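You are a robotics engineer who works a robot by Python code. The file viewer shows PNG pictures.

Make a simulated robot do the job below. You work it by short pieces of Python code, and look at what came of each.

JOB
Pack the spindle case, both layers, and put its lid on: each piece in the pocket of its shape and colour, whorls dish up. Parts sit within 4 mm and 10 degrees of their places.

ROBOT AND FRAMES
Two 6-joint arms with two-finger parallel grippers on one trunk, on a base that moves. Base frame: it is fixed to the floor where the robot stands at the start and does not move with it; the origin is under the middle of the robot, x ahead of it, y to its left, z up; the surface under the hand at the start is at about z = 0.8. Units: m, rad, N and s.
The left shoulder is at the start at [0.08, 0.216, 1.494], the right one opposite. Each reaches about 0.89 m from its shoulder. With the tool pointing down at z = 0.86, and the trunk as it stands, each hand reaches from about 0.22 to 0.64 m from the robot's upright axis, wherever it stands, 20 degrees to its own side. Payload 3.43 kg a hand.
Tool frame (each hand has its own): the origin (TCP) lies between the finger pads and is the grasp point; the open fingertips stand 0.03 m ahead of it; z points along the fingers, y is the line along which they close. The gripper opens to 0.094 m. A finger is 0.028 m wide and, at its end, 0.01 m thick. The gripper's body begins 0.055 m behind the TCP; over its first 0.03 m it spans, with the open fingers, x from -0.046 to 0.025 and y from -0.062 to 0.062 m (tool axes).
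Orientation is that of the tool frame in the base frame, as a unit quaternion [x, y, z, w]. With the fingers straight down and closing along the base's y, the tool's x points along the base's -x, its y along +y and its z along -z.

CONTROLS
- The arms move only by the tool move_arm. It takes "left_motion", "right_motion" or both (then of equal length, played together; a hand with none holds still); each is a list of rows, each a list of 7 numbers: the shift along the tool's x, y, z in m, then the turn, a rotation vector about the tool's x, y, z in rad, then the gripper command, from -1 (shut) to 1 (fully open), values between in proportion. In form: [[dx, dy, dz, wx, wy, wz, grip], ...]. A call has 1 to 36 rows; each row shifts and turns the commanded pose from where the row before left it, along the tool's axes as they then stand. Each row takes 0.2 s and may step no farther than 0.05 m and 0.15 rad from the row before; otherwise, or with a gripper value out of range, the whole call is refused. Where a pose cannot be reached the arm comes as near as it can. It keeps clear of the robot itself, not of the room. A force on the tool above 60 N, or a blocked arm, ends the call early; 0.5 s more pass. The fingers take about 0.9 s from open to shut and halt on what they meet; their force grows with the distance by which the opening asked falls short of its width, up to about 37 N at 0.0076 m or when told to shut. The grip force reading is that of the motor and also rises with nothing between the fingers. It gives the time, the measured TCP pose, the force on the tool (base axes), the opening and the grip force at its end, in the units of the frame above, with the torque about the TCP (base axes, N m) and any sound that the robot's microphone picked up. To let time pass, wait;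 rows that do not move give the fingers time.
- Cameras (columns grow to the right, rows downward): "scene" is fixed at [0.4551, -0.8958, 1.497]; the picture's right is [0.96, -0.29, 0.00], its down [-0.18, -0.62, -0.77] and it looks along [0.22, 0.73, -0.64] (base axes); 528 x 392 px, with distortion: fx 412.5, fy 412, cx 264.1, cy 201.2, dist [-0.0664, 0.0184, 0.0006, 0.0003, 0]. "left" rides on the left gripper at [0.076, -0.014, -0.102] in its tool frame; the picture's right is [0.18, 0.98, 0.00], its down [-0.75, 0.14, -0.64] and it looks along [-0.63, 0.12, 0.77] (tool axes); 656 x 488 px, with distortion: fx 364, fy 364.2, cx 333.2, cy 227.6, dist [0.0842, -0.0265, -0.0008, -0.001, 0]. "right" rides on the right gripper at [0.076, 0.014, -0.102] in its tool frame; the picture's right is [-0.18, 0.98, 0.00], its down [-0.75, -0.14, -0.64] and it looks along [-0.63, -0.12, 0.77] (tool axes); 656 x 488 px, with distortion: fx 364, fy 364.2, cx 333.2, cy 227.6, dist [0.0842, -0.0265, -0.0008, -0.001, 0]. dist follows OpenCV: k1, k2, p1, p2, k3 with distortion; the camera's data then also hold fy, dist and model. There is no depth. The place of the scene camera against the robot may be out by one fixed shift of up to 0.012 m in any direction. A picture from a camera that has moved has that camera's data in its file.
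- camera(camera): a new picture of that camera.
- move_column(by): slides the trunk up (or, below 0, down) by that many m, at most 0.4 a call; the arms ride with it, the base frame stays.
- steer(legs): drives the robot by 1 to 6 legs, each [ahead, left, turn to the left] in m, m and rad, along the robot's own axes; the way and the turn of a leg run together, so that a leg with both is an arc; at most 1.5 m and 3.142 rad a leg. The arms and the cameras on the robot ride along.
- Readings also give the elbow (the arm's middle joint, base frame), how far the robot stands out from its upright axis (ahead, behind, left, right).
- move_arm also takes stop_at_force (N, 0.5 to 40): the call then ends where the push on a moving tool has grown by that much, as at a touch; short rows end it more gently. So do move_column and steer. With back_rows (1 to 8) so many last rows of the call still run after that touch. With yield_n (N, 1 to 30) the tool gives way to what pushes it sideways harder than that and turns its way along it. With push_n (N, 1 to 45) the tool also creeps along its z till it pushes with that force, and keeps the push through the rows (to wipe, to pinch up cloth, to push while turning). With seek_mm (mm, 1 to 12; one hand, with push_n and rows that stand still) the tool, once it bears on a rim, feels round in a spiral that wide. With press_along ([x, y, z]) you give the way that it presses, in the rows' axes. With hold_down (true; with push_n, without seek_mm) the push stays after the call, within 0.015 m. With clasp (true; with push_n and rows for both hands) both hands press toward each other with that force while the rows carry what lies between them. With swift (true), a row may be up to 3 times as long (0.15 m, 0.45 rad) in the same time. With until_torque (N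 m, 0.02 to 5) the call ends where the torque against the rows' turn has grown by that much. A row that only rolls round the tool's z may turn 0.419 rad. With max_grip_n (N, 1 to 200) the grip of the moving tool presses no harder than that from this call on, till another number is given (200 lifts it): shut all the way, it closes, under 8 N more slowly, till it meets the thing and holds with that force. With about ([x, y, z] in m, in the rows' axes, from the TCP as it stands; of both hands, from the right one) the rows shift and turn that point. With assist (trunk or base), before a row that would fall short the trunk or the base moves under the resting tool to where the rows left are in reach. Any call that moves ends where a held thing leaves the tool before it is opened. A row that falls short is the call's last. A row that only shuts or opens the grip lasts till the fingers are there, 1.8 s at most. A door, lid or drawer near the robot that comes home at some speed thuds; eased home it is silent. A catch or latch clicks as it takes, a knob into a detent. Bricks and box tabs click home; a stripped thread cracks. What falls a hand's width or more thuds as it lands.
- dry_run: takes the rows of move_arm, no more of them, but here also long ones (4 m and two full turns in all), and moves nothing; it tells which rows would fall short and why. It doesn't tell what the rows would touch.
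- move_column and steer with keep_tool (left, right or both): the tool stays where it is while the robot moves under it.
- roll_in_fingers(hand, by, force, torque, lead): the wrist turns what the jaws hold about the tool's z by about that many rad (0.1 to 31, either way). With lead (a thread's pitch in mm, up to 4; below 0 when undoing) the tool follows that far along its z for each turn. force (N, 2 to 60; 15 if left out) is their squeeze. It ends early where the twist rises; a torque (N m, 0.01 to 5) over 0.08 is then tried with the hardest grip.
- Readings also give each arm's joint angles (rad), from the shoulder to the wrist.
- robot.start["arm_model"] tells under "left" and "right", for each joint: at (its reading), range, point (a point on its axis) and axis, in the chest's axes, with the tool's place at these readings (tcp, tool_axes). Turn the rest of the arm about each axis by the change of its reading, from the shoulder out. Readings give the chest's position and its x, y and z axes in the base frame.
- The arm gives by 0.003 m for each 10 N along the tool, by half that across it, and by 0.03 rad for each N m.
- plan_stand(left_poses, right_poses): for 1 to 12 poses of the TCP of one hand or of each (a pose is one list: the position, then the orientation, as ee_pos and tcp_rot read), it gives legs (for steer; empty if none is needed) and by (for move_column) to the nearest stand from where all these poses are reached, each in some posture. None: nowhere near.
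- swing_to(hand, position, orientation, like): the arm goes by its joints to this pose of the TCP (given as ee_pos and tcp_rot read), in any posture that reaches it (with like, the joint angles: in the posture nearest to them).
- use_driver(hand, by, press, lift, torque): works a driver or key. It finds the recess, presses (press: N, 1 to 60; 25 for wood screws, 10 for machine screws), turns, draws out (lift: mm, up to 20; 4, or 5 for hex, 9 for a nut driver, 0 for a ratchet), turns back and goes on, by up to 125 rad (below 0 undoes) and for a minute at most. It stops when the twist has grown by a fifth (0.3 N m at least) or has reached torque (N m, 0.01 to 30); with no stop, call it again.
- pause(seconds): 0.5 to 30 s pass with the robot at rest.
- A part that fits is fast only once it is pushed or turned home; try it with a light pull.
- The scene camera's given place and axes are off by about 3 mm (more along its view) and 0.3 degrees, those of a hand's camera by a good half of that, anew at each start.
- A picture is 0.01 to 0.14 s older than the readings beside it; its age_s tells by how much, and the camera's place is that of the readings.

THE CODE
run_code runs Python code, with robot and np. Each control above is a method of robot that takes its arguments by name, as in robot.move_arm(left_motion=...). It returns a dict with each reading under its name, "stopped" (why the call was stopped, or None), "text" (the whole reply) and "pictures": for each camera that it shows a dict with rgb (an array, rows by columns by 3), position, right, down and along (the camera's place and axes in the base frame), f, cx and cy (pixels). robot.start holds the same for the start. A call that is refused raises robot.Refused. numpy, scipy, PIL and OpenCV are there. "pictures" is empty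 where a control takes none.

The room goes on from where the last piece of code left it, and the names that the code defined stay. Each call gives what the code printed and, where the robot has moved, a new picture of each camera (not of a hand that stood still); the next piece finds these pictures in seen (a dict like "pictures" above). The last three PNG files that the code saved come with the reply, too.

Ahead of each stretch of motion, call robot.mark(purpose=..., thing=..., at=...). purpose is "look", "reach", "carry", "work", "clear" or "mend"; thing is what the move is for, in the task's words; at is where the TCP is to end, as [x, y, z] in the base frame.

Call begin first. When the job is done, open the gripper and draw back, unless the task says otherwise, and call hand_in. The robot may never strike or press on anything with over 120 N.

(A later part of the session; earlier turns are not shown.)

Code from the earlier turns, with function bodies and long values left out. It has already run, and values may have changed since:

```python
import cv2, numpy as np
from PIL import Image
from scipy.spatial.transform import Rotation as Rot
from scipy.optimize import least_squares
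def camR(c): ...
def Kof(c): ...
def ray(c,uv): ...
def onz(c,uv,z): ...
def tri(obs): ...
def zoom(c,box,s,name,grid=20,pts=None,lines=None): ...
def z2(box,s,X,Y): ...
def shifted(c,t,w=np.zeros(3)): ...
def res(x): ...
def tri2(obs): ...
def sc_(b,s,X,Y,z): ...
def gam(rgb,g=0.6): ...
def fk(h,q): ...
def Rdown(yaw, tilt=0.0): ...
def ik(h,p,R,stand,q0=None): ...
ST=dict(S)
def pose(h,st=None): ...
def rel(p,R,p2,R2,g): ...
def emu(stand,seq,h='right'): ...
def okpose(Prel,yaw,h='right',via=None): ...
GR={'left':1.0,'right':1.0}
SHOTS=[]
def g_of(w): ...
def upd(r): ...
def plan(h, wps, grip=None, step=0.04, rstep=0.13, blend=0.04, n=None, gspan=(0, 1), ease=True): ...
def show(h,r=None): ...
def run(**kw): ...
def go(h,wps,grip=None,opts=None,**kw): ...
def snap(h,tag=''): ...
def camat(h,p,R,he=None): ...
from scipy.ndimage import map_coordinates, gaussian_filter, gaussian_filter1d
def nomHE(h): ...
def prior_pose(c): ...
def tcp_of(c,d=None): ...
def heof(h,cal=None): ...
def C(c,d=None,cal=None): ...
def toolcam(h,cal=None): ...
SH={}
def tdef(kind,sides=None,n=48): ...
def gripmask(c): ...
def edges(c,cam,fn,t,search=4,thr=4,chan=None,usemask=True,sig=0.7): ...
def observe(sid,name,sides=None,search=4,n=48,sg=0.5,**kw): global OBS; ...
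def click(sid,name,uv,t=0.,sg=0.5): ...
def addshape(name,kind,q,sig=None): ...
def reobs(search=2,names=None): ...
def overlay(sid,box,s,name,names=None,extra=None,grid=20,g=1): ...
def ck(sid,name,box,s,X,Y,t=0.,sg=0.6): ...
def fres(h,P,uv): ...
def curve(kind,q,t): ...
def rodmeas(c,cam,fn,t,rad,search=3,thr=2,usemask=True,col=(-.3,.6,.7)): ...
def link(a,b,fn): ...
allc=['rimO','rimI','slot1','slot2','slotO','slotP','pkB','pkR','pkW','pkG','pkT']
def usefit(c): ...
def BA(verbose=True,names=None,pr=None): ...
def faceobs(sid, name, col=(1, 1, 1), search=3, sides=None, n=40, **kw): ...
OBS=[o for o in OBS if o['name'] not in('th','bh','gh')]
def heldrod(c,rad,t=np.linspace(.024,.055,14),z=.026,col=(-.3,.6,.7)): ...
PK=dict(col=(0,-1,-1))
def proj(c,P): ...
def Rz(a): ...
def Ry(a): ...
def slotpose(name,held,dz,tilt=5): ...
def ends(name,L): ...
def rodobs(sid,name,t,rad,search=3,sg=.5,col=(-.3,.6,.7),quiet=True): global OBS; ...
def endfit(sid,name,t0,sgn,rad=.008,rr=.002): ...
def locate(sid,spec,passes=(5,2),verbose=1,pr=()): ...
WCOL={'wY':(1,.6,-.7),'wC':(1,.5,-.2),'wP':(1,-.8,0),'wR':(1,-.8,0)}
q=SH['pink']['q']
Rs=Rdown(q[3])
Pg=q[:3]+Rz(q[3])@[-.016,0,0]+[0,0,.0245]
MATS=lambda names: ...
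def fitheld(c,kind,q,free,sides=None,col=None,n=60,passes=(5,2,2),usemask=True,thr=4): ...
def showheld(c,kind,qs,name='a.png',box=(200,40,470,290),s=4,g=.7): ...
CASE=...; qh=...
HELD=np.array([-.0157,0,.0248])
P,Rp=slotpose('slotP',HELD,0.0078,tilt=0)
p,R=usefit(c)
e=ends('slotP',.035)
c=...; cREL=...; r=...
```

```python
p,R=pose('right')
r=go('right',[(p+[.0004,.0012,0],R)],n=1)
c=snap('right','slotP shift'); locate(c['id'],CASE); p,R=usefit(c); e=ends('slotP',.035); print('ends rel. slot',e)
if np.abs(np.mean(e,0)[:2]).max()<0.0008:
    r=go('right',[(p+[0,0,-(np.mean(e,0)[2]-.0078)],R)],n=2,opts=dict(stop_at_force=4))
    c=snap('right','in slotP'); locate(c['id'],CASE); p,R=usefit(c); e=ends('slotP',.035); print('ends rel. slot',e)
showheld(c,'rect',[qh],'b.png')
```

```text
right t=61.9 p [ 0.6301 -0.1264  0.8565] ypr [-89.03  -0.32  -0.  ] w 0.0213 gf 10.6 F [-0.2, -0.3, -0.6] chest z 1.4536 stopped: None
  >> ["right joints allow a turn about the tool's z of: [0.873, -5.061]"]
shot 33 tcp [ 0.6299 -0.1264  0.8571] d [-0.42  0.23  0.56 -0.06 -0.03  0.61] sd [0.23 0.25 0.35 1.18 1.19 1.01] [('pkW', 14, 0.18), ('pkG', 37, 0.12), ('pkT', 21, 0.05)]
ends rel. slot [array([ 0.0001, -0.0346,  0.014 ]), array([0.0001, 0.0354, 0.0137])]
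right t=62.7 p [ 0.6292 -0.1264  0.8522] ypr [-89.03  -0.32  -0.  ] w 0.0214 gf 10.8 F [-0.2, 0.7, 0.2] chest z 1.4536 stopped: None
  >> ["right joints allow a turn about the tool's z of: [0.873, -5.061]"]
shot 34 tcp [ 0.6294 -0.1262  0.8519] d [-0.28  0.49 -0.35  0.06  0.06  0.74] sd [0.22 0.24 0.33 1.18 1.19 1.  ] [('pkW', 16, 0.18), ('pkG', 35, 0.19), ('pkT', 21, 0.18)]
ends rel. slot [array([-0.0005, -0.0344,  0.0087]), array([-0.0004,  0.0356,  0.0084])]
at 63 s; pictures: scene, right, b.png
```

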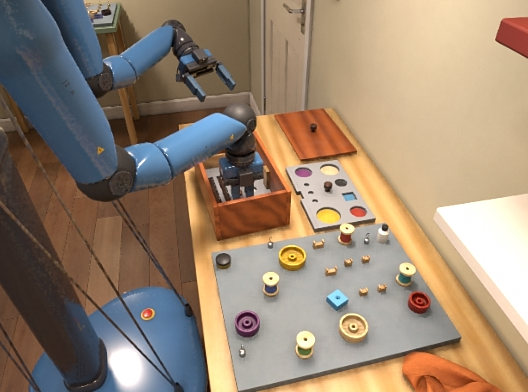

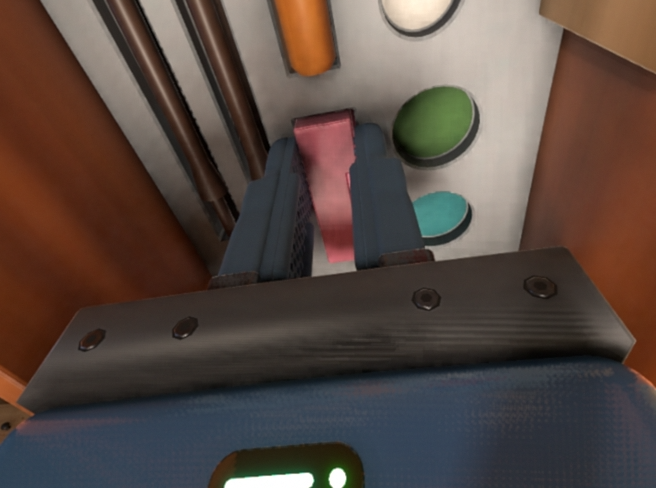

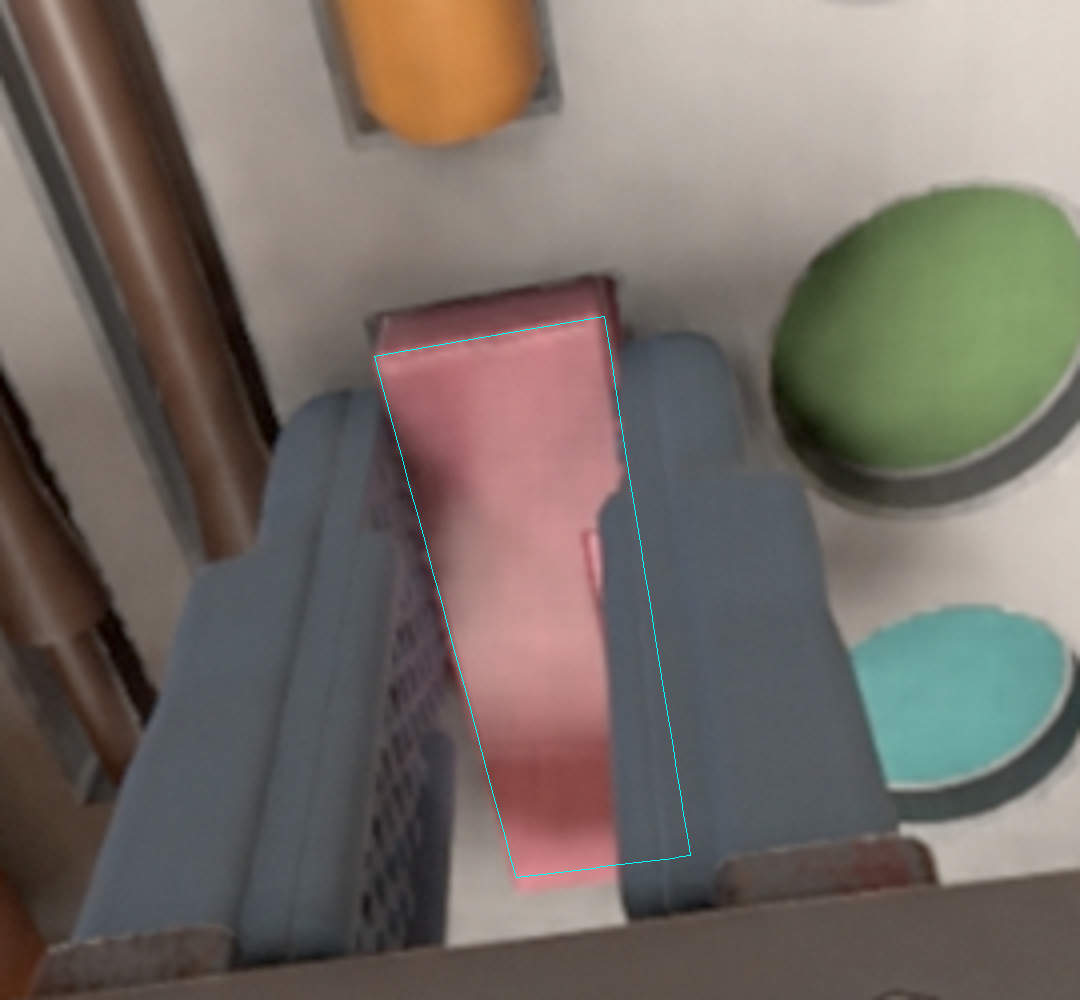

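```python
robot.mark(purpose='clear',thing='pink gauge',at=[0.63,-0.127,0.965])
r=run(right_motion=[[0,0,0,0,0,0,g_of(0.027)],[0,0,0,0,0,0,g_of(0.027)]])
c=snap('right','released pink'); locate(c['id'],CASE,verbose=0); showheld(c,'rect',[qh],'b.png',s=3); p,R=usefit(c)
ONMAT={'tB','tG','tT','tR','wY','wC','wP','wR','sq','mat'}
def reach(name,Pg,Rs,w,thing,zc=.965,via=None,zpre=.07):
    p,R=pose('right'); robot.mark(purpose='reach',thing=thing,at=[float(v) for v in Pg])
    wps=[(np.r_[p[:2],zc],R)]+(via or [])+[(np.r_[Pg[:2],min(zc,Pg[2]+zpre)],Rs),(Pg,Rs)]
    r=go('right',wps,grip=g_of(w),gspan=(.3,.5),blend=0.06)
    c=snap('right','at '+name); locate(c['id'],MATS(sorted(ONMAT))); p,R=usefit(c)
    a=R.T@(SH[name]['q'][:3]-p); print(name,'in tool',a); return c,a
R90=Rdown(0.019-np.pi/2)
c,a=reach('tB',SH['tB']['q'][:3]+[0,0,.018],R90,.048,'blue spool',zpre=.09)
overlay(c['id'],(0,0,656,330),2,'a.png')
```

```text
right t=63.5 p [ 0.6293 -0.1265  0.8519] ypr [-89.03  -0.32  -0.  ] w 0.0273 gf 0.1 F [1.0, -0.1, -1.1] chest z 1.4536 stopped: None
  >> ["right joints allow a turn about the tool's z of: [0.873, -5.061]"]
right t=66.8 p [ 0.6158 -0.3976  0.8753] ypr [-88.87   0.08  -0.08] w 0.0485 gf 0.2 F [-0.1, -0.3, 0.3] chest z 1.4536 stopped: None
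  >> ["right joints allow a turn about the tool's z of: [1.571, -4.363]"]
shot 36 tcp [ 0.6166 -0.3983  0.876 ] d [-0.73 -0.61  0.7   0.13  0.34 -0.08] sd [0.27 0.29 0.31 1.12 1.   0.89] [('mat', 20, 0.09), ('sq', 21, 0.03), ('tB', 40, 0.29), ('wY', 11, 0.13)]
tB in tool [-0.0002  0.0003  0.0191]
at 67 s; pictures: scene, right, b.png, a.png
```

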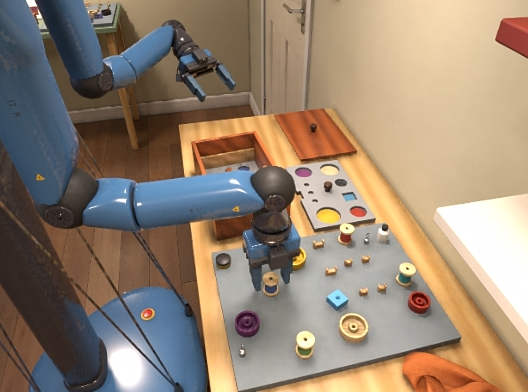

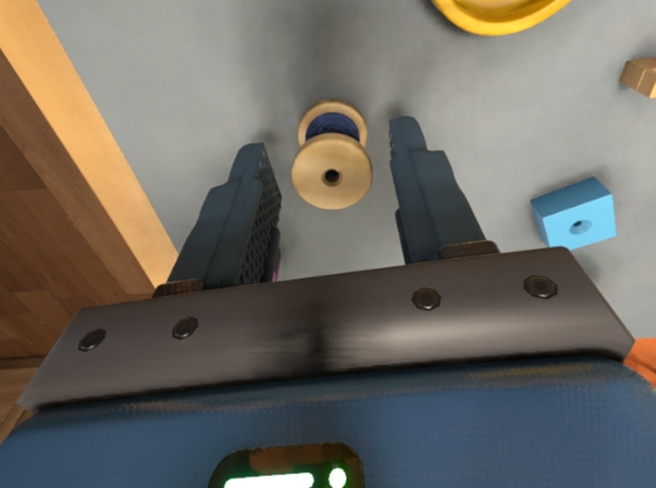

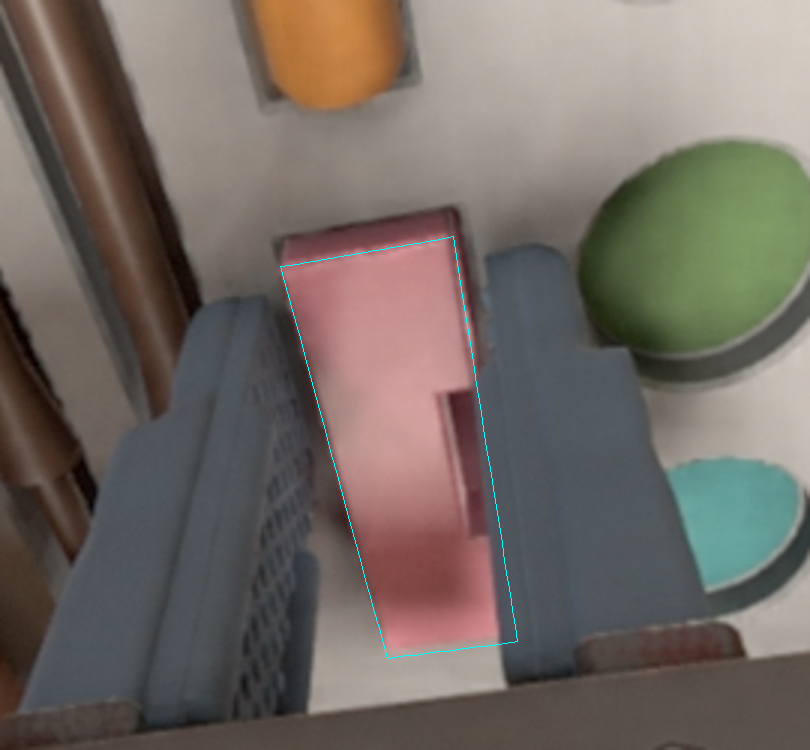

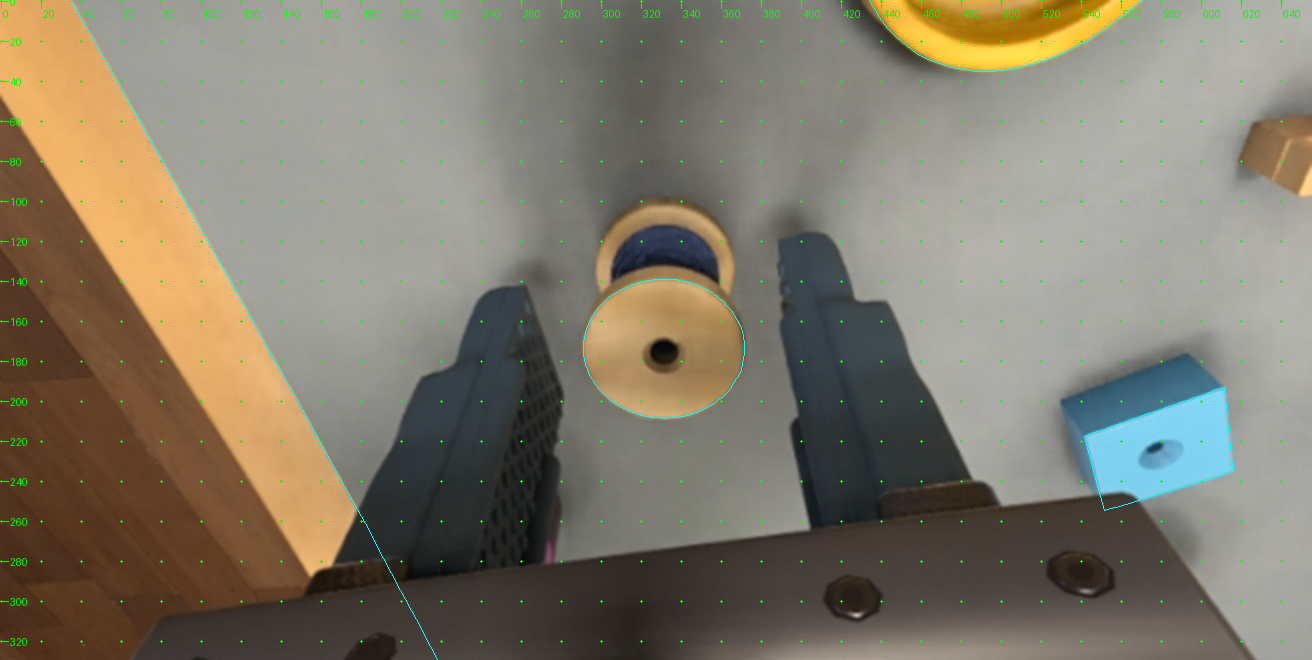

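```python
def close(a,w,force=12):
    rows=[[0,0,0,0,0,0,-1]]
    if np.hypot(a[0],a[1])>0.0007: rows=[[float(a[0]),float(a[1]),0,0,0,0,g_of(w+.008)]]+rows
    p,R=pose('right'); r=run(right_motion=rows,max_grip_n=force)
    if len(rows)>1: p=p+R@[a[0],a[1],0]
    ST['right_ee_pos']=p; ST['right_tcp_rot']=Rot.from_matrix(R).as_quat()
    return snap('right','closed')
def spoolfit(c,zt,name='b.png'):
    top=fitheld(c,'circle',[0,0,zt,.016],[0,1],col=(1,.3,-1),passes=(5,2),sides=(110,250),thr=2)
    ft=fitheld(c,'circle',[0,0,zt+.0395,.016],[0,1],col=(1,.3,-1),passes=(5,2),sides=(-70,70),thr=2)
    showheld(c,'circle',[top,ft],name,box=(240,50,420,230),s=5); return top,ft
c=close(a,.032); ZT=a[2]; top,ft=spoolfit(c,ZT,'a.png'); ONMAT.discard('tB')
def carry(P,Rp,thing,final,zc=.982,via=None,lift=.07):
    p,R=pose('right'); robot.mark(purpose='carry',thing=thing,at=[float(v) for v in final])
    wps=([(np.r_[p[:2],p[2]+lift],R)] if via else [(np.r_[p[:2],zc],R)])+(via or [])+[(np.r_[P[:2],zc],Rp),(P,Rp)]
    return go('right',wps,blend=0.04)
def overpocket(name,foot,R,dz):
    return SH[name]['q'][:3]+[0,0,dz]-R@np.array(foot[:3])
def off(name,foot):
    p,R=pose('right'); return p+R@np.array(foot[:3])-SH[name]['q'][:3]
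if 0.029<ST['right_width']<0.033:
    P=overpocket('pkB',[0,0,ZT+.04],R90,.008)
    r=carry(P,R90,'blue spool',P-[0,0,.014])
    c=snap('right','pre pkB')
    CASE=[(n,'f',PK) for n in('pkR','pkW','pkG','pkT')]+[(n,'f',dict(sides=(2,3),**PK)) for n in('slot1','slot2')]+[('rimI','e',dict(n=150))]
    locate(c['id'],CASE); usefit(c); top,ft=spoolfit(c,ZT); print('foot rel. pocket',off('pkB',ft))
    overlay(c['id'],(0,0,656,330),2,'c.png',names=allc)
```

```text
right t=68.7 p [ 0.616  -0.3973  0.8749] ypr [-88.87  -0.08  -0.08] w 0.0315 gf 10.2 F [0.6, -0.3, 0.5] chest z 1.4536 stopped: None
  >> ["right joints allow a turn about the tool's z of: [1.571, -4.363]"]
held [-0.0006 -0.0002  0.0191  0.016 ] n 49 res 0.1
held [-0.0024 -0.0006  0.0586  0.016 ] n 60 res 0.26
right t=72.7 p [0.6694 0.0211 0.8858] ypr [-88.87   0.    -0.16] w 0.0315 gf 10.1 F [-0.1, 0.8, -0.3] chest z 1.4536 stopped: None
  >> ["right joints allow a turn about the tool's z of: [0.698, -5.236]"]
shot 38 tcp [0.6692 0.022  0.8861] d [-0.32  0.67  0.17 -0.67 -0.35 -1.71] sd [0.26 0.34 0.33 1.07 1.07 0.98] [('pkR', 14, 0.09), ('pkW', 15, 0.36), ('slot1', 16, 0.12), ('slot2', 15, 0.03), ('rimI', 36, 0.26)]
held [-0.0005 -0.0012  0.0191  0.016 ] n 10 res 0.47
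held [0.     0.     0.0586 0.016 ] n 0 res 0.0
foot rel. pocket [-0.0003  0.0017  0.009 ]
at 73 s; pictures: scene, right, a.png, b.png, c.png
```

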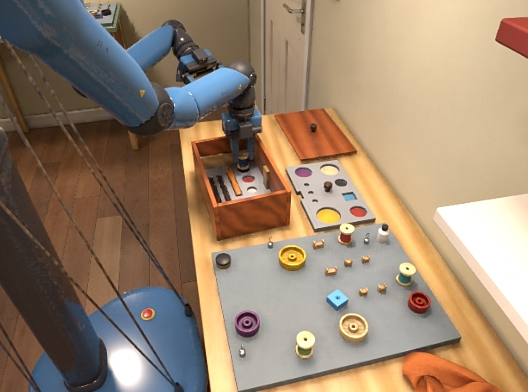

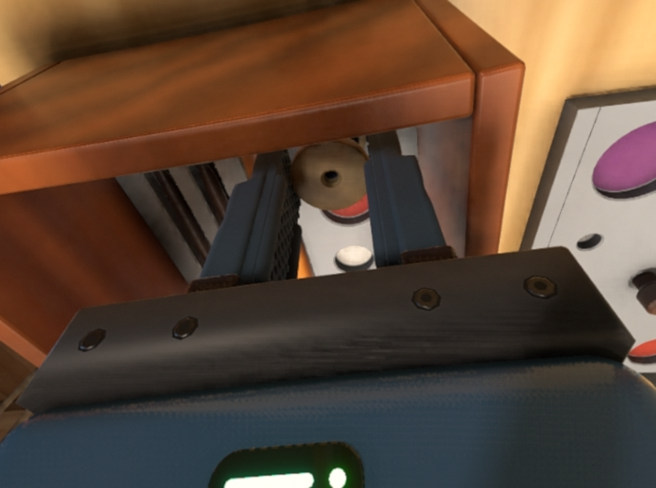

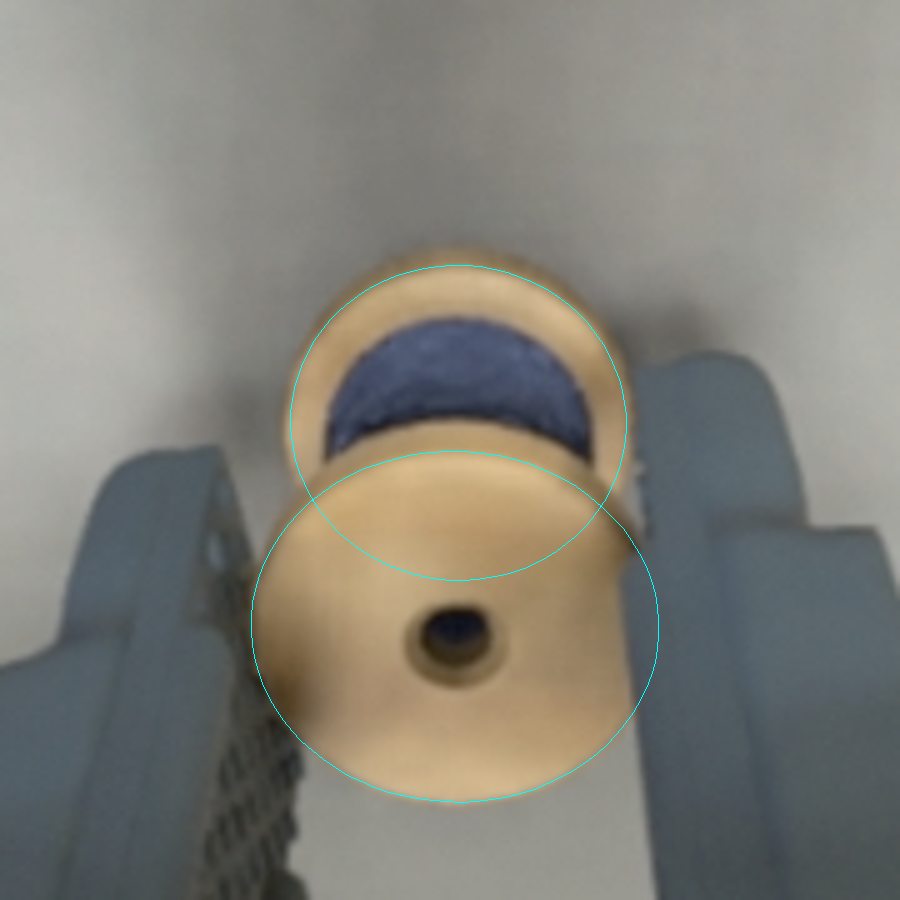

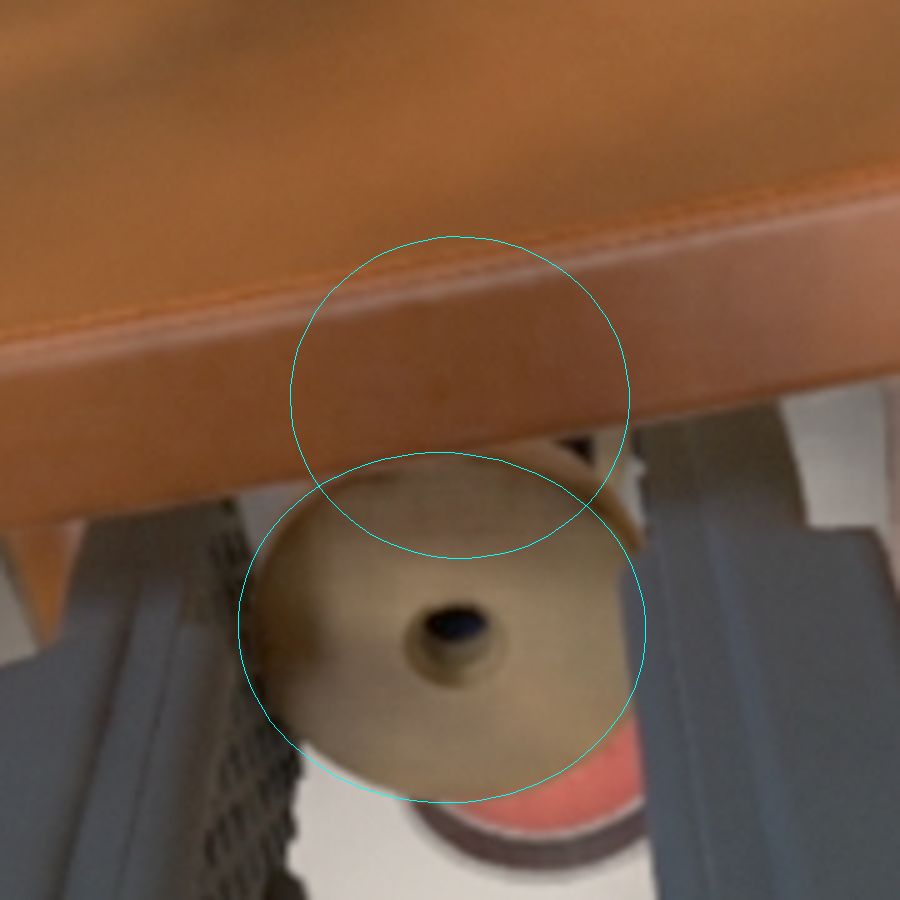

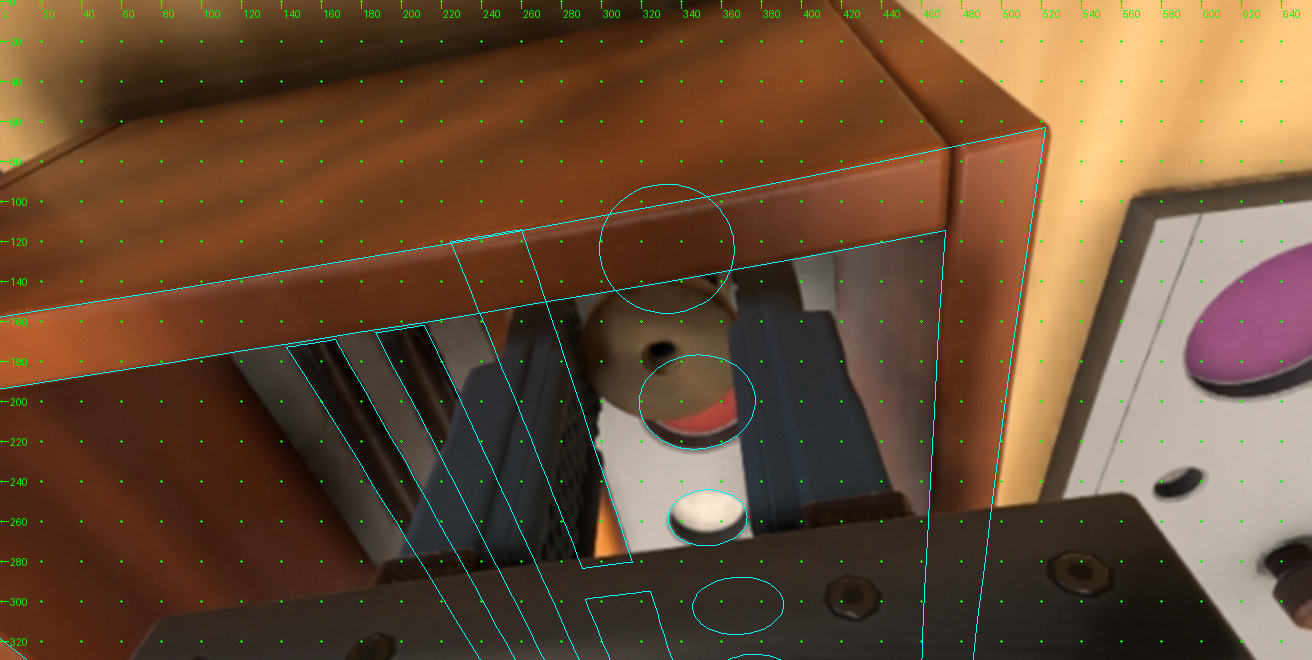

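```python
OBS=[o for o in OBS if not(o['sid']==38 and o['name'] in('slot1','slot2'))]
CASE=[(n,'f',PK) for n in('pkR','pkW','pkG','pkT')]+[(n,'f',dict(sides=(3,),n=90,**PK)) for n in('slot1','slot2')]+[('rimI','e',dict(n=150))]
locate(38,CASE); usefit(SHOTS[38]); FT=[-.0005,-.0001,ZT+.04]; print(off('pkB',FT))
def insert(name,foot,spec,dz=-.0062,F=4):
    p,R=pose('right'); o=off(name,foot); wps=[]
    if o[2]>0.005: wps.append((p-[o[0],o[1],max(0,o[2]-.005)],R))
    else: wps.append((p-[o[0],o[1],0],R))
    wps.append((p-[o[0],o[1],o[2]-dz],R))
    p0=p; rows=[]
    for P,_ in wps: rows.append(rel(p0,R,P,R,GR['right'])); p0=P
    d=np.array(rows[-1][:3]); rows=rows[:-1]+[list(d*f)+[0,0,0,GR['right']] for f in(.6,.4)]
    r=run(right_motion=[[float(v) for v in w] for w in rows],stop_at_force=F)
    c=snap('right','in '+name); locate(c['id'],spec); usefit(c); o=off(name,foot); print('foot rel. pocket',o); return c,o
c,o=insert('pkB',FT,CASE)
showheld(c,'circle',[[*FT[:2],ZT,.016]],'a.png')
```

```text
shot 38 tcp [0.6692 0.0219 0.886 ] d [-0.31  0.61  0.1  -0.73 -0.33 -1.64] sd [0.26 0.34 0.32 1.07 1.08 0.99] [('pkR', 14, 0.09), ('pkW', 15, 0.4), ('slot1', 10, 0.07), ('slot2', 4, 0.05), ('rimI', 39, 0.28)]
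[-0.0004  0.0011  0.0084]
right t=74.0 p [0.67   0.0186 0.8767] ypr [-88.87   0.    -0.16] w 0.0315 gf 11.2 F [-0.1, 0.6, 0.6] chest z 1.4536 stopped: stopped in row 3 (right hand): the force on the tool changed by as much as was asked; the commanded pose now lies on the row's line, as far along as the tool got
  >> ["right joints allow a turn about the tool's z of: [0.698, -5.236]", "stopped in row 3 (right hand): the force on the tool changed by as much as was asked; the commanded pose now lies on the row's line, as far along as the tool got"]
shot 39 tcp [0.6702 0.0193 0.8771] d [-0.41  0.38  0.28 -0.29 -0.21 -1.37] sd [0.24 0.31 0.32 0.98 1.08 0.94] [('pkR', 17, 0.06), ('pkW', 8, 0.43), ('slot1', 11, 0.06), ('slot2', 5, 0.05), ('rimI', 33, 0.29)]
foot rel. pocket [ 0.0005 -0.0015 -0.0005]
at 74 s; pictures: scene, right, a.png
```

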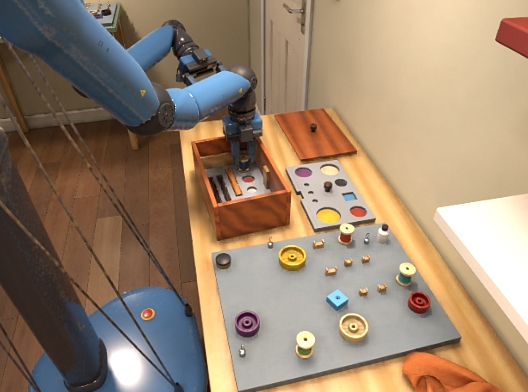

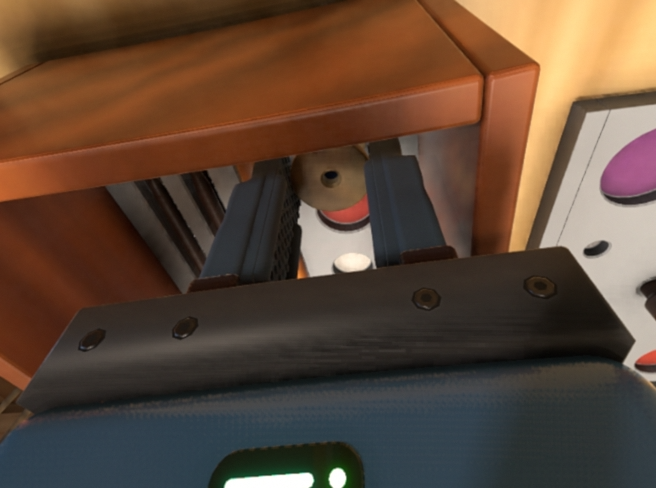

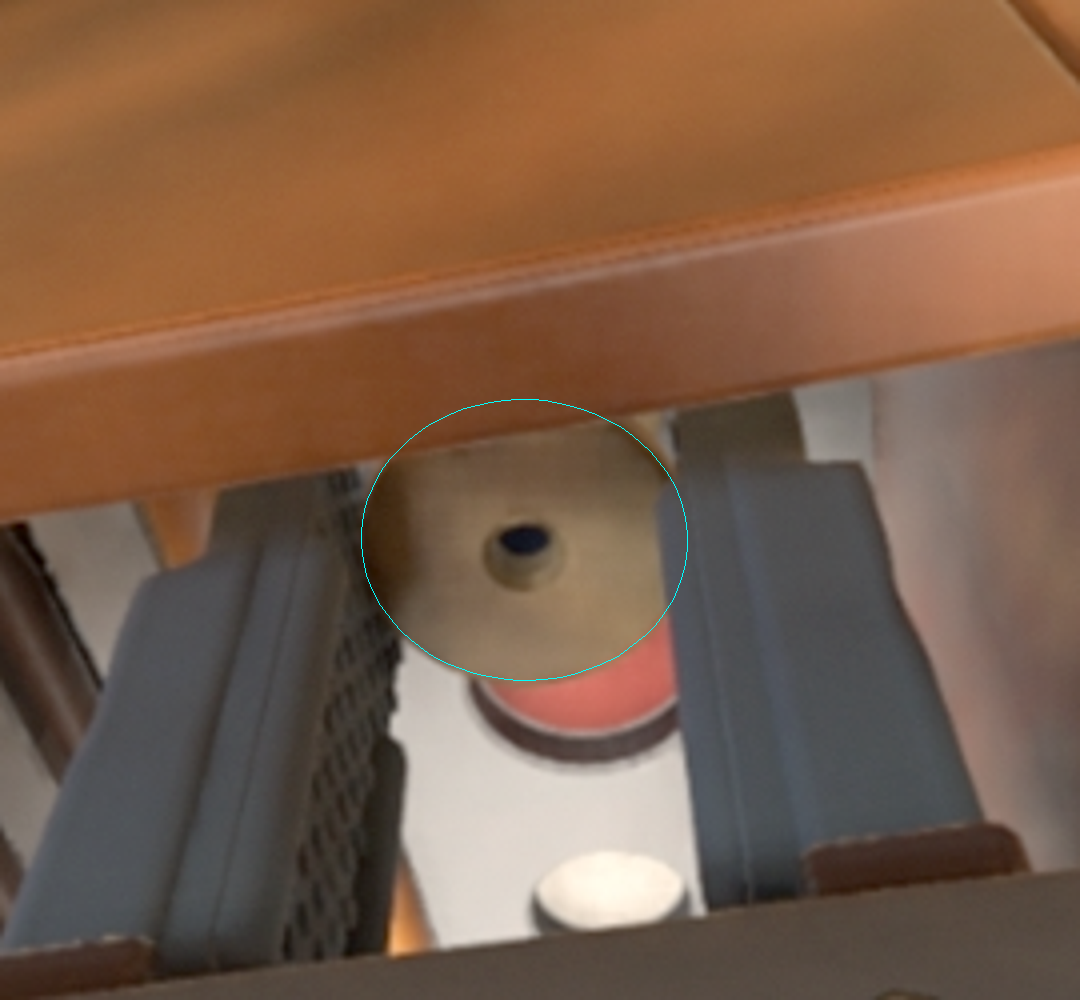

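```python
CMD=list(pose('right'))
def run(**kw):
    r=upd(robot.move_arm(**kw))
    if 'right_motion' in kw:
        for w in kw['right_motion']:
            CMD[0]=CMD[0]+CMD[1]@np.array(w[:3]); CMD[1]=CMD[1]@Rot.from_rotvec(w[3:6]).as_matrix()
        if r['stopped']: CMD[0][2]=r['right_ee_pos'][2]
    for h in('left','right'):
        if h+'_motion' in kw: GR[h]=kw[h+'_motion'][-1][6]; show(h,r)
    ex=[l for l in r['text'].split('\n') if not l.startswith(('left','right_','right joints','time_s','trunk travel','robot x','stands out','chest ','stopped in row'))]
    if ex: print('  >>',ex)
    return r
ERR=[]
def usefit(c):
    p,R=tcp_of(c); h=c['hand']; ST[h+'_ee_pos']=p; ST[h+'_tcp_rot']=Rot.from_matrix(R).as_quat()
    if h=='right':
        e=np.r_[p-CMD[0],Rot.from_matrix(R@CMD[1].T).as_rotvec()]; ERR.append((c['tag'],e)); print('   true-cmd [mm,mrad]',(e*1e3).round(1))
    return p,R
p,R=pose('right')
r=go('right',[(p+[-.0004,.0012,.0003],R)],n=1)
c=snap('right','shift'); locate(c['id'],CASE); p,R=usefit(c); o=off('pkB',FT); print(o)
if np.hypot(*o[:2])<0.0008:
    r=go('right',[(p+[0,0,-.0062-o[2]],R)],n=2,opts=dict(stop_at_force=4))
    c=snap('right','in pkB'); locate(c['id'],CASE); p,R=usefit(c); o=off('pkB',FT); print(o)
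showheld(c,'circle',[[*FT[:2],ZT,.016]],'a.png')
```

```text
right t=74.7 p [0.6685 0.0211 0.8774] ypr [-88.87   0.    -0.16] w 0.0315 gf 10.2 F [-1.4, 0.1, 0.0] chest z 1.4536 stopped: None
shot 40 tcp [0.6697 0.0206 0.8775] d [ 0.55  0.46 -0.04  0.   -0.37 -1.23] sd [0.24 0.3  0.31 0.94 1.07 0.93] [('pkR', 17, 0.11), ('pkW', 7, 0.37), ('slot1', 10, 0.06), ('slot2', 5, 0.02), ('rimI', 34, 0.29)]
   true-cmd [mm,mrad] [-0.   0.1  0.1 -0.1 -0.3  1.1]
[ 0.0001 -0.0002 -0.0002]
right t=75.6 p [0.6683 0.0202 0.8707] ypr [-88.87   0.    -0.16] w 0.0315 gf 10.0 F [0.3, 0.8, 0.1] chest z 1.4536 stopped: None
shot 41 tcp [0.6702 0.0208 0.8708] d [ 1.05  0.39  0.23 -0.78 -0.49 -0.47] sd [0.23 0.29 0.3  0.93 1.08 1.02] [('pkR', 20, 0.13), ('slot1', 10, 0.06), ('slot2', 5, 0.13), ('rimI', 27, 0.4)]
   true-cmd [mm,mrad] [ 0.4  0.4 -0.6  0.1  1.   0.7]
[ 0.0005  0.0001 -0.0069]
at 76 s; pictures: scene, right, a.png
```

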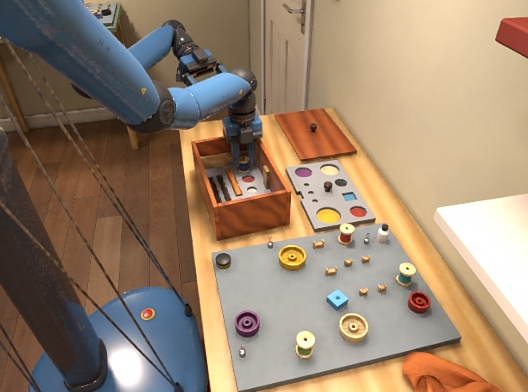

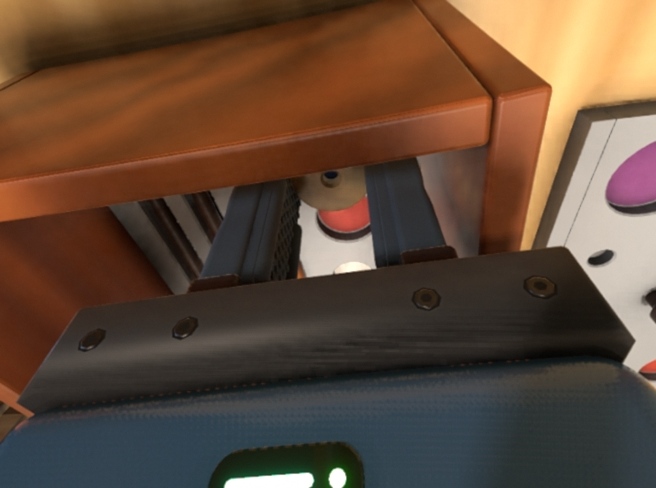

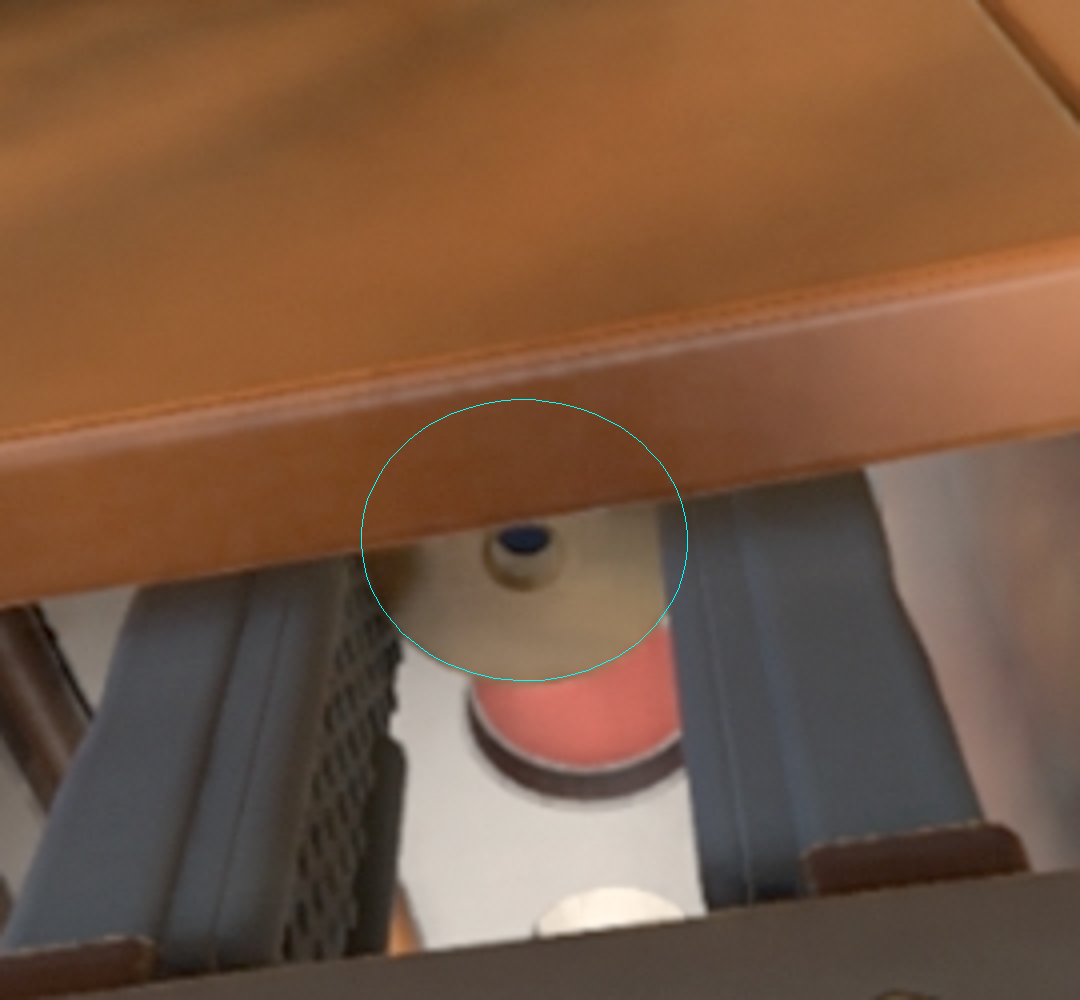

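```python
def usecmd():
    ST['right_ee_pos']=CMD[0].copy(); ST['right_tcp_rot']=Rot.from_matrix(CMD[1]).as_quat(); return CMD[0].copy(),CMD[1].copy()
def release(w,thing,zc=.965):
    p,R=pose('right'); robot.mark(purpose='clear',thing=thing,at=[float(p[0]),float(p[1]),zc])
    r=run(right_motion=[[0,0,0,0,0,0,g_of(w)]]); usecmd(); return snap('right','released')
c=release(.039,'blue spool'); showheld(c,'circle',[[*FT[:2],ZT,.016]],'b.png',s=2); print(ST['right_width'])
c,a=reach('tR',SH['tR']['q'][:3]+[0,0,.018],R90,.048,'red spool',zpre=.09)
overlay(c['id'],(0,0,656,330),2,'a.png')
```

```text
right t=76.3 p [0.6698 0.0219 0.8723] ypr [-88.87   0.    -0.16] w 0.0387 gf 0.1 F [1.0, 0.2, 0.2] chest z 1.4536 stopped: None
0.0387
right t=79.9 p [ 0.8202 -0.3134  0.8721] ypr [-88.87   0.08  -0.08] w 0.0481 gf 0.0 F [-0.6, -0.6, -0.1] chest z 1.4536 stopped: None
shot 43 tcp [ 0.8215 -0.3129  0.8725] d [ 0.12 -0.39  0.24 -0.02 -0.23 -0.31] sd [0.32 0.28 0.28 1.16 1.06 0.82] [('mat', 47, 0.12), ('tR', 37, 0.2), ('wY', 33, 0.16)]
   true-cmd [mm,mrad] [ 0.5  0.1 -1.8 -0.6  1.3  0.8]
tR in tool [-0.0002 -0.0008  0.0158]
at 80 s; pictures: scene, right, b.png, a.png
```

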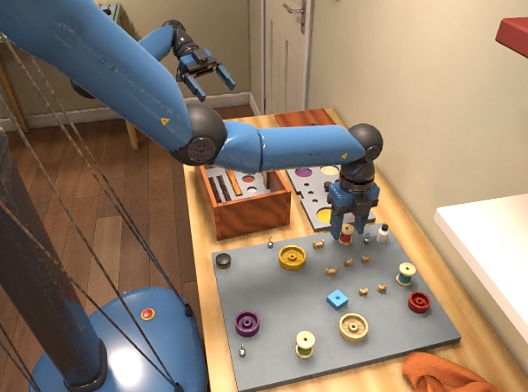

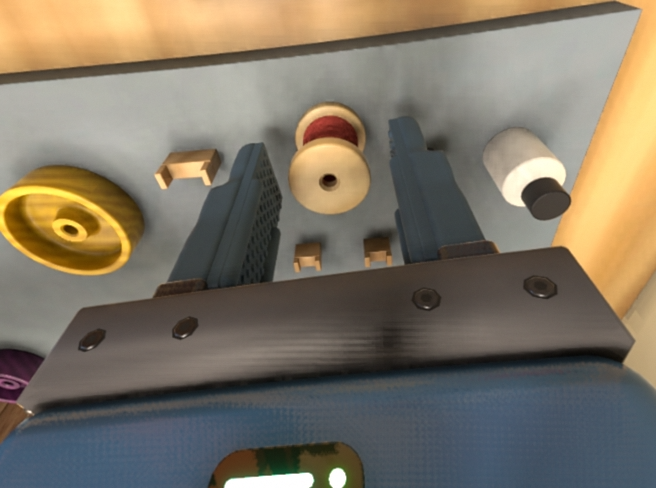

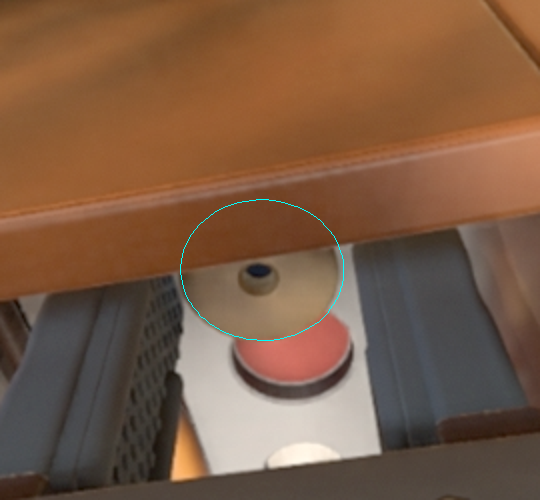

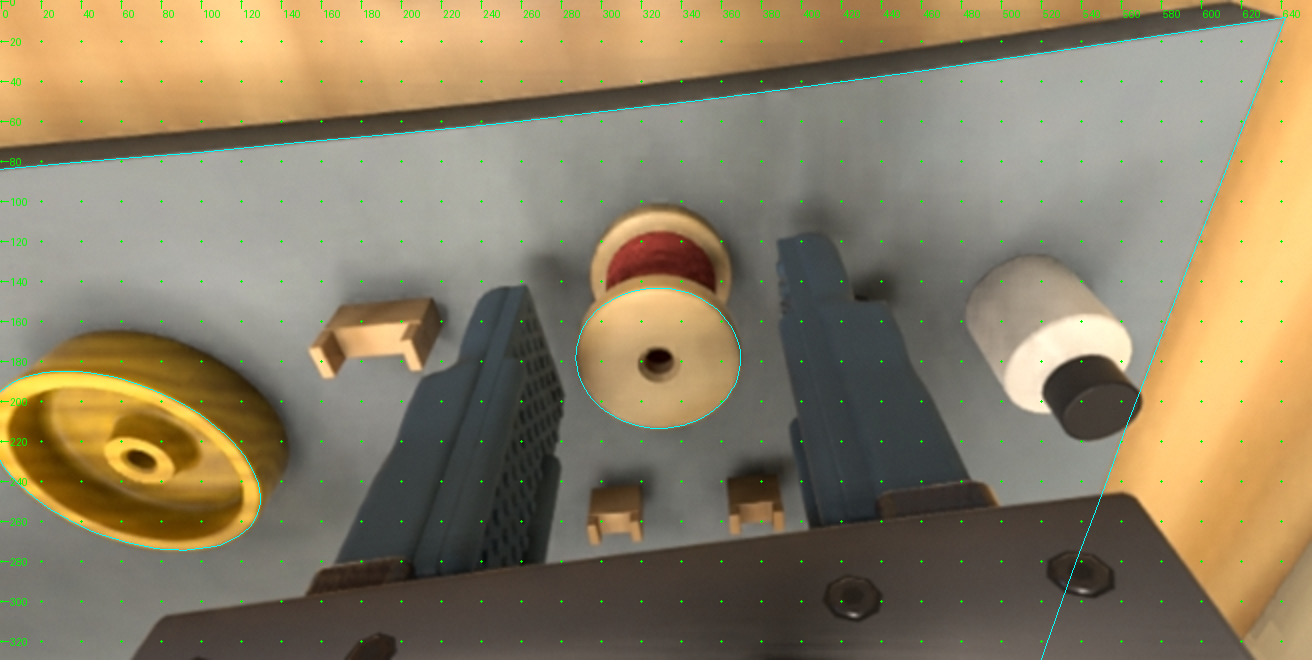

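```python
def spoolfit(c,zt,name='b.png'):
    top=fitheld(c,'circle',[0,0,zt,.016],[0,1],col=(1,.3,-1),passes=(4,2),sides=(120,240),thr=2,n=30)
    ft=fitheld(c,'circle',[top[0],top[1],zt+.036,.016],[0,1],col=(1,.5,-.5),passes=(3,2),sides=(-60,60),thr=2,n=30)
    showheld(c,'circle',[top,ft],name,box=(240,50,420,230),s=4); return top,ft
c=close(a,.032); ZT=a[2]; top,ft=spoolfit(c,ZT,'a.png'); ONMAT.discard('tR'); usecmd()
Image.fromarray(c['rgb']).save('c.png')
if 0.029<ST['right_width']<0.033:
    FT=[top[0],0,ZT+.04]; P=overpocket('pkR',FT,R90,.006)
    r=carry(P,R90,'red spool',P-[0,0,.012])
    c=snap('right','pre pkR')
    CASE=[(n,'f',PK) for n in('pkW','pkG','pkT')]+[(n,'f',dict(sides=(2,3),n=60,**PK)) for n in('slot1','slot2')]+[('rimI','e',dict(n=150))]
    locate(c['id'],CASE); usefit(c); top,ft=spoolfit(c,ZT); print('foot rel. pocket',off('pkR',FT))
```

```text
right t=81.7 p [ 0.8207 -0.3136  0.875 ] ypr [-88.87  -0.08  -0.08] w 0.0312 gf 10.0 F [-0.7, -0.5, 0.5] chest z 1.4536 stopped: None
held [ 0.0005 -0.      0.0158  0.016 ] n 28 res 0.12
held [-0.0007 -0.0002  0.0518  0.016 ] n 30 res 0.07
right t=85.3 p [ 0.6718 -0.0251  0.8806] ypr [-88.87   0.08  -0.08] w 0.0312 gf 9.9 F [-1.3, 0.1, 0.3] chest z 1.4536 stopped: None
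shot 45 tcp [ 0.6715 -0.0253  0.8809] d [-0.39  0.49 -0.3  -0.04  0.28  0.77] sd [0.2  0.29 0.28 1.12 1.09 0.88] [('pkW', 23, 0.13), ('pkG', 16, 0.12), ('slot1', 33, 0.1), ('slot2', 29, 0.09), ('rimI', 11, 0.3)]
   true-cmd [mm,mrad] [1.3 1.9 0.3 1.3 0.6 1.8]
held [ 0.0001 -0.0009  0.0158  0.016 ] n 9 res 0.6
held [-0.0003 -0.0007  0.0518  0.016 ] n 22 res 0.6
foot rel. pocket [0.0012 0.002  0.0063]
at 85 s; pictures: scene, right, a.png, c.png, b.png
```

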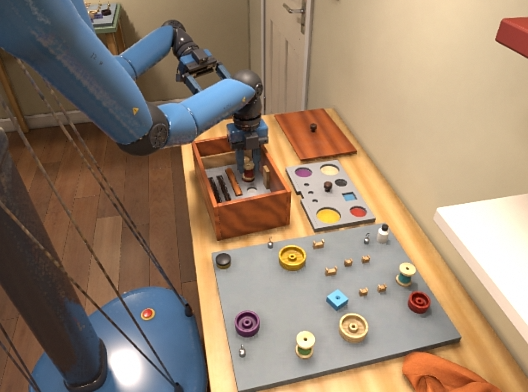

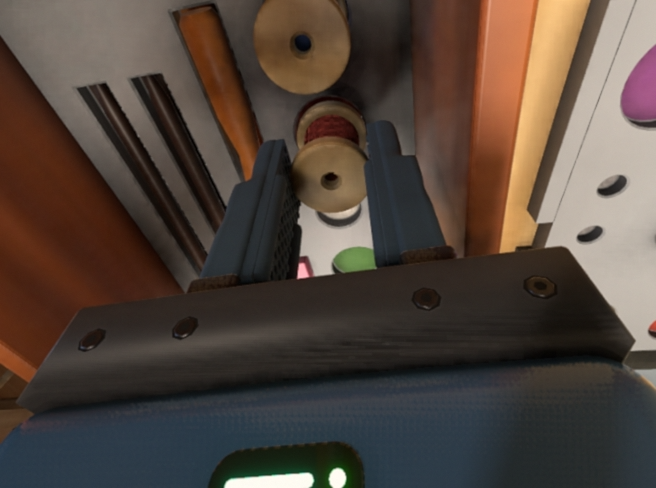

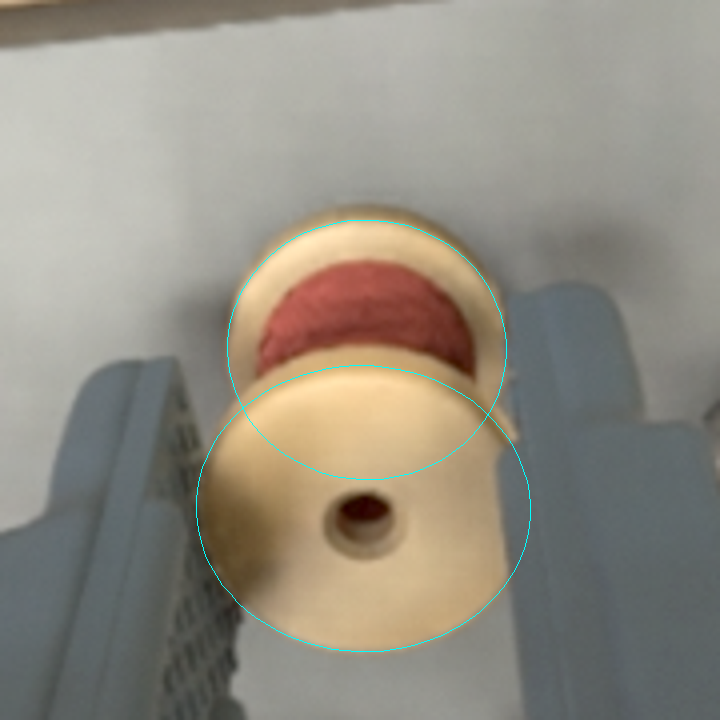

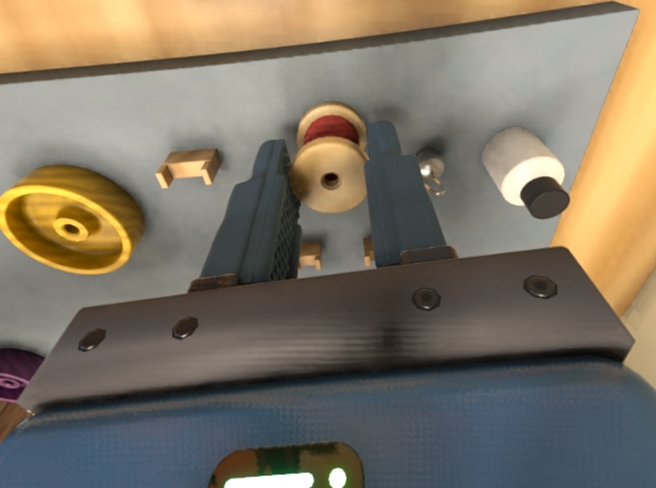

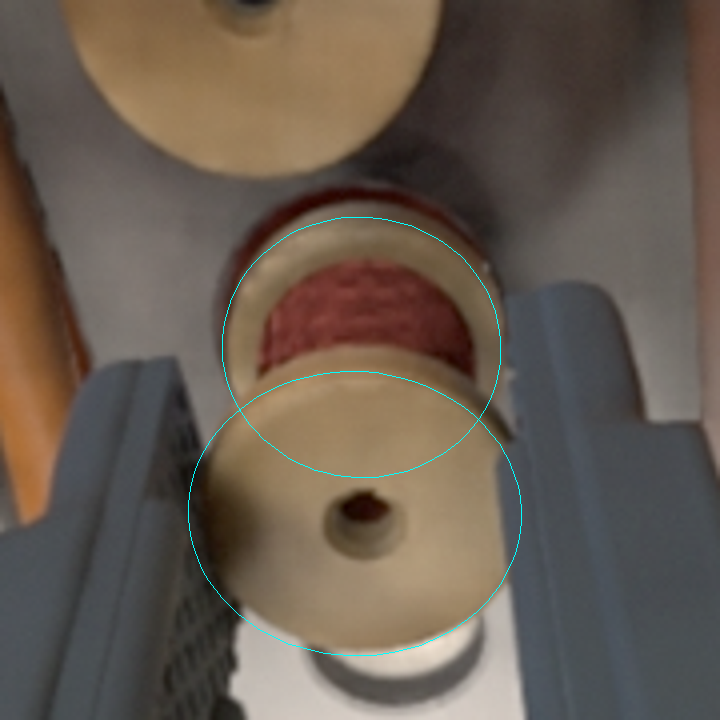

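```python
FT=[0.0,0,ZT+.04]
def nudge(d,spec,name,foot,F=4,n=1):
    p,R=pose('right'); d=np.array(d,float)
    r=run(right_motion=[[*map(float,R.T@d/n),0,0,0,GR['right']] for _ in range(n)],stop_at_force=F)
    c=snap('right','nudge'); locate(c['id'],spec,verbose=0); usefit(c); o=off(name,foot); print('   foot rel. pocket',(o*1e3).round(1)); return c,o,r
o=off('pkR',FT); c,o,r=nudge([-o[0]*.7,-o[1]*.5,.0025-o[2]],CASE,'pkR',FT)
```

```text
right t=86.0 p [ 0.6701 -0.0272  0.878 ] ypr [-88.87   0.16   0.  ] w 0.0312 gf 9.9 F [0.4, 0.3, -0.4] chest z 1.4536 stopped: None
   true-cmd [mm,mrad] [ 1.9  1.   0.5  2.6 -0.8  1.4]
   foot rel. pocket [ 1.  -0.1  2.7]
at 86 s; pictures: scene, right
```

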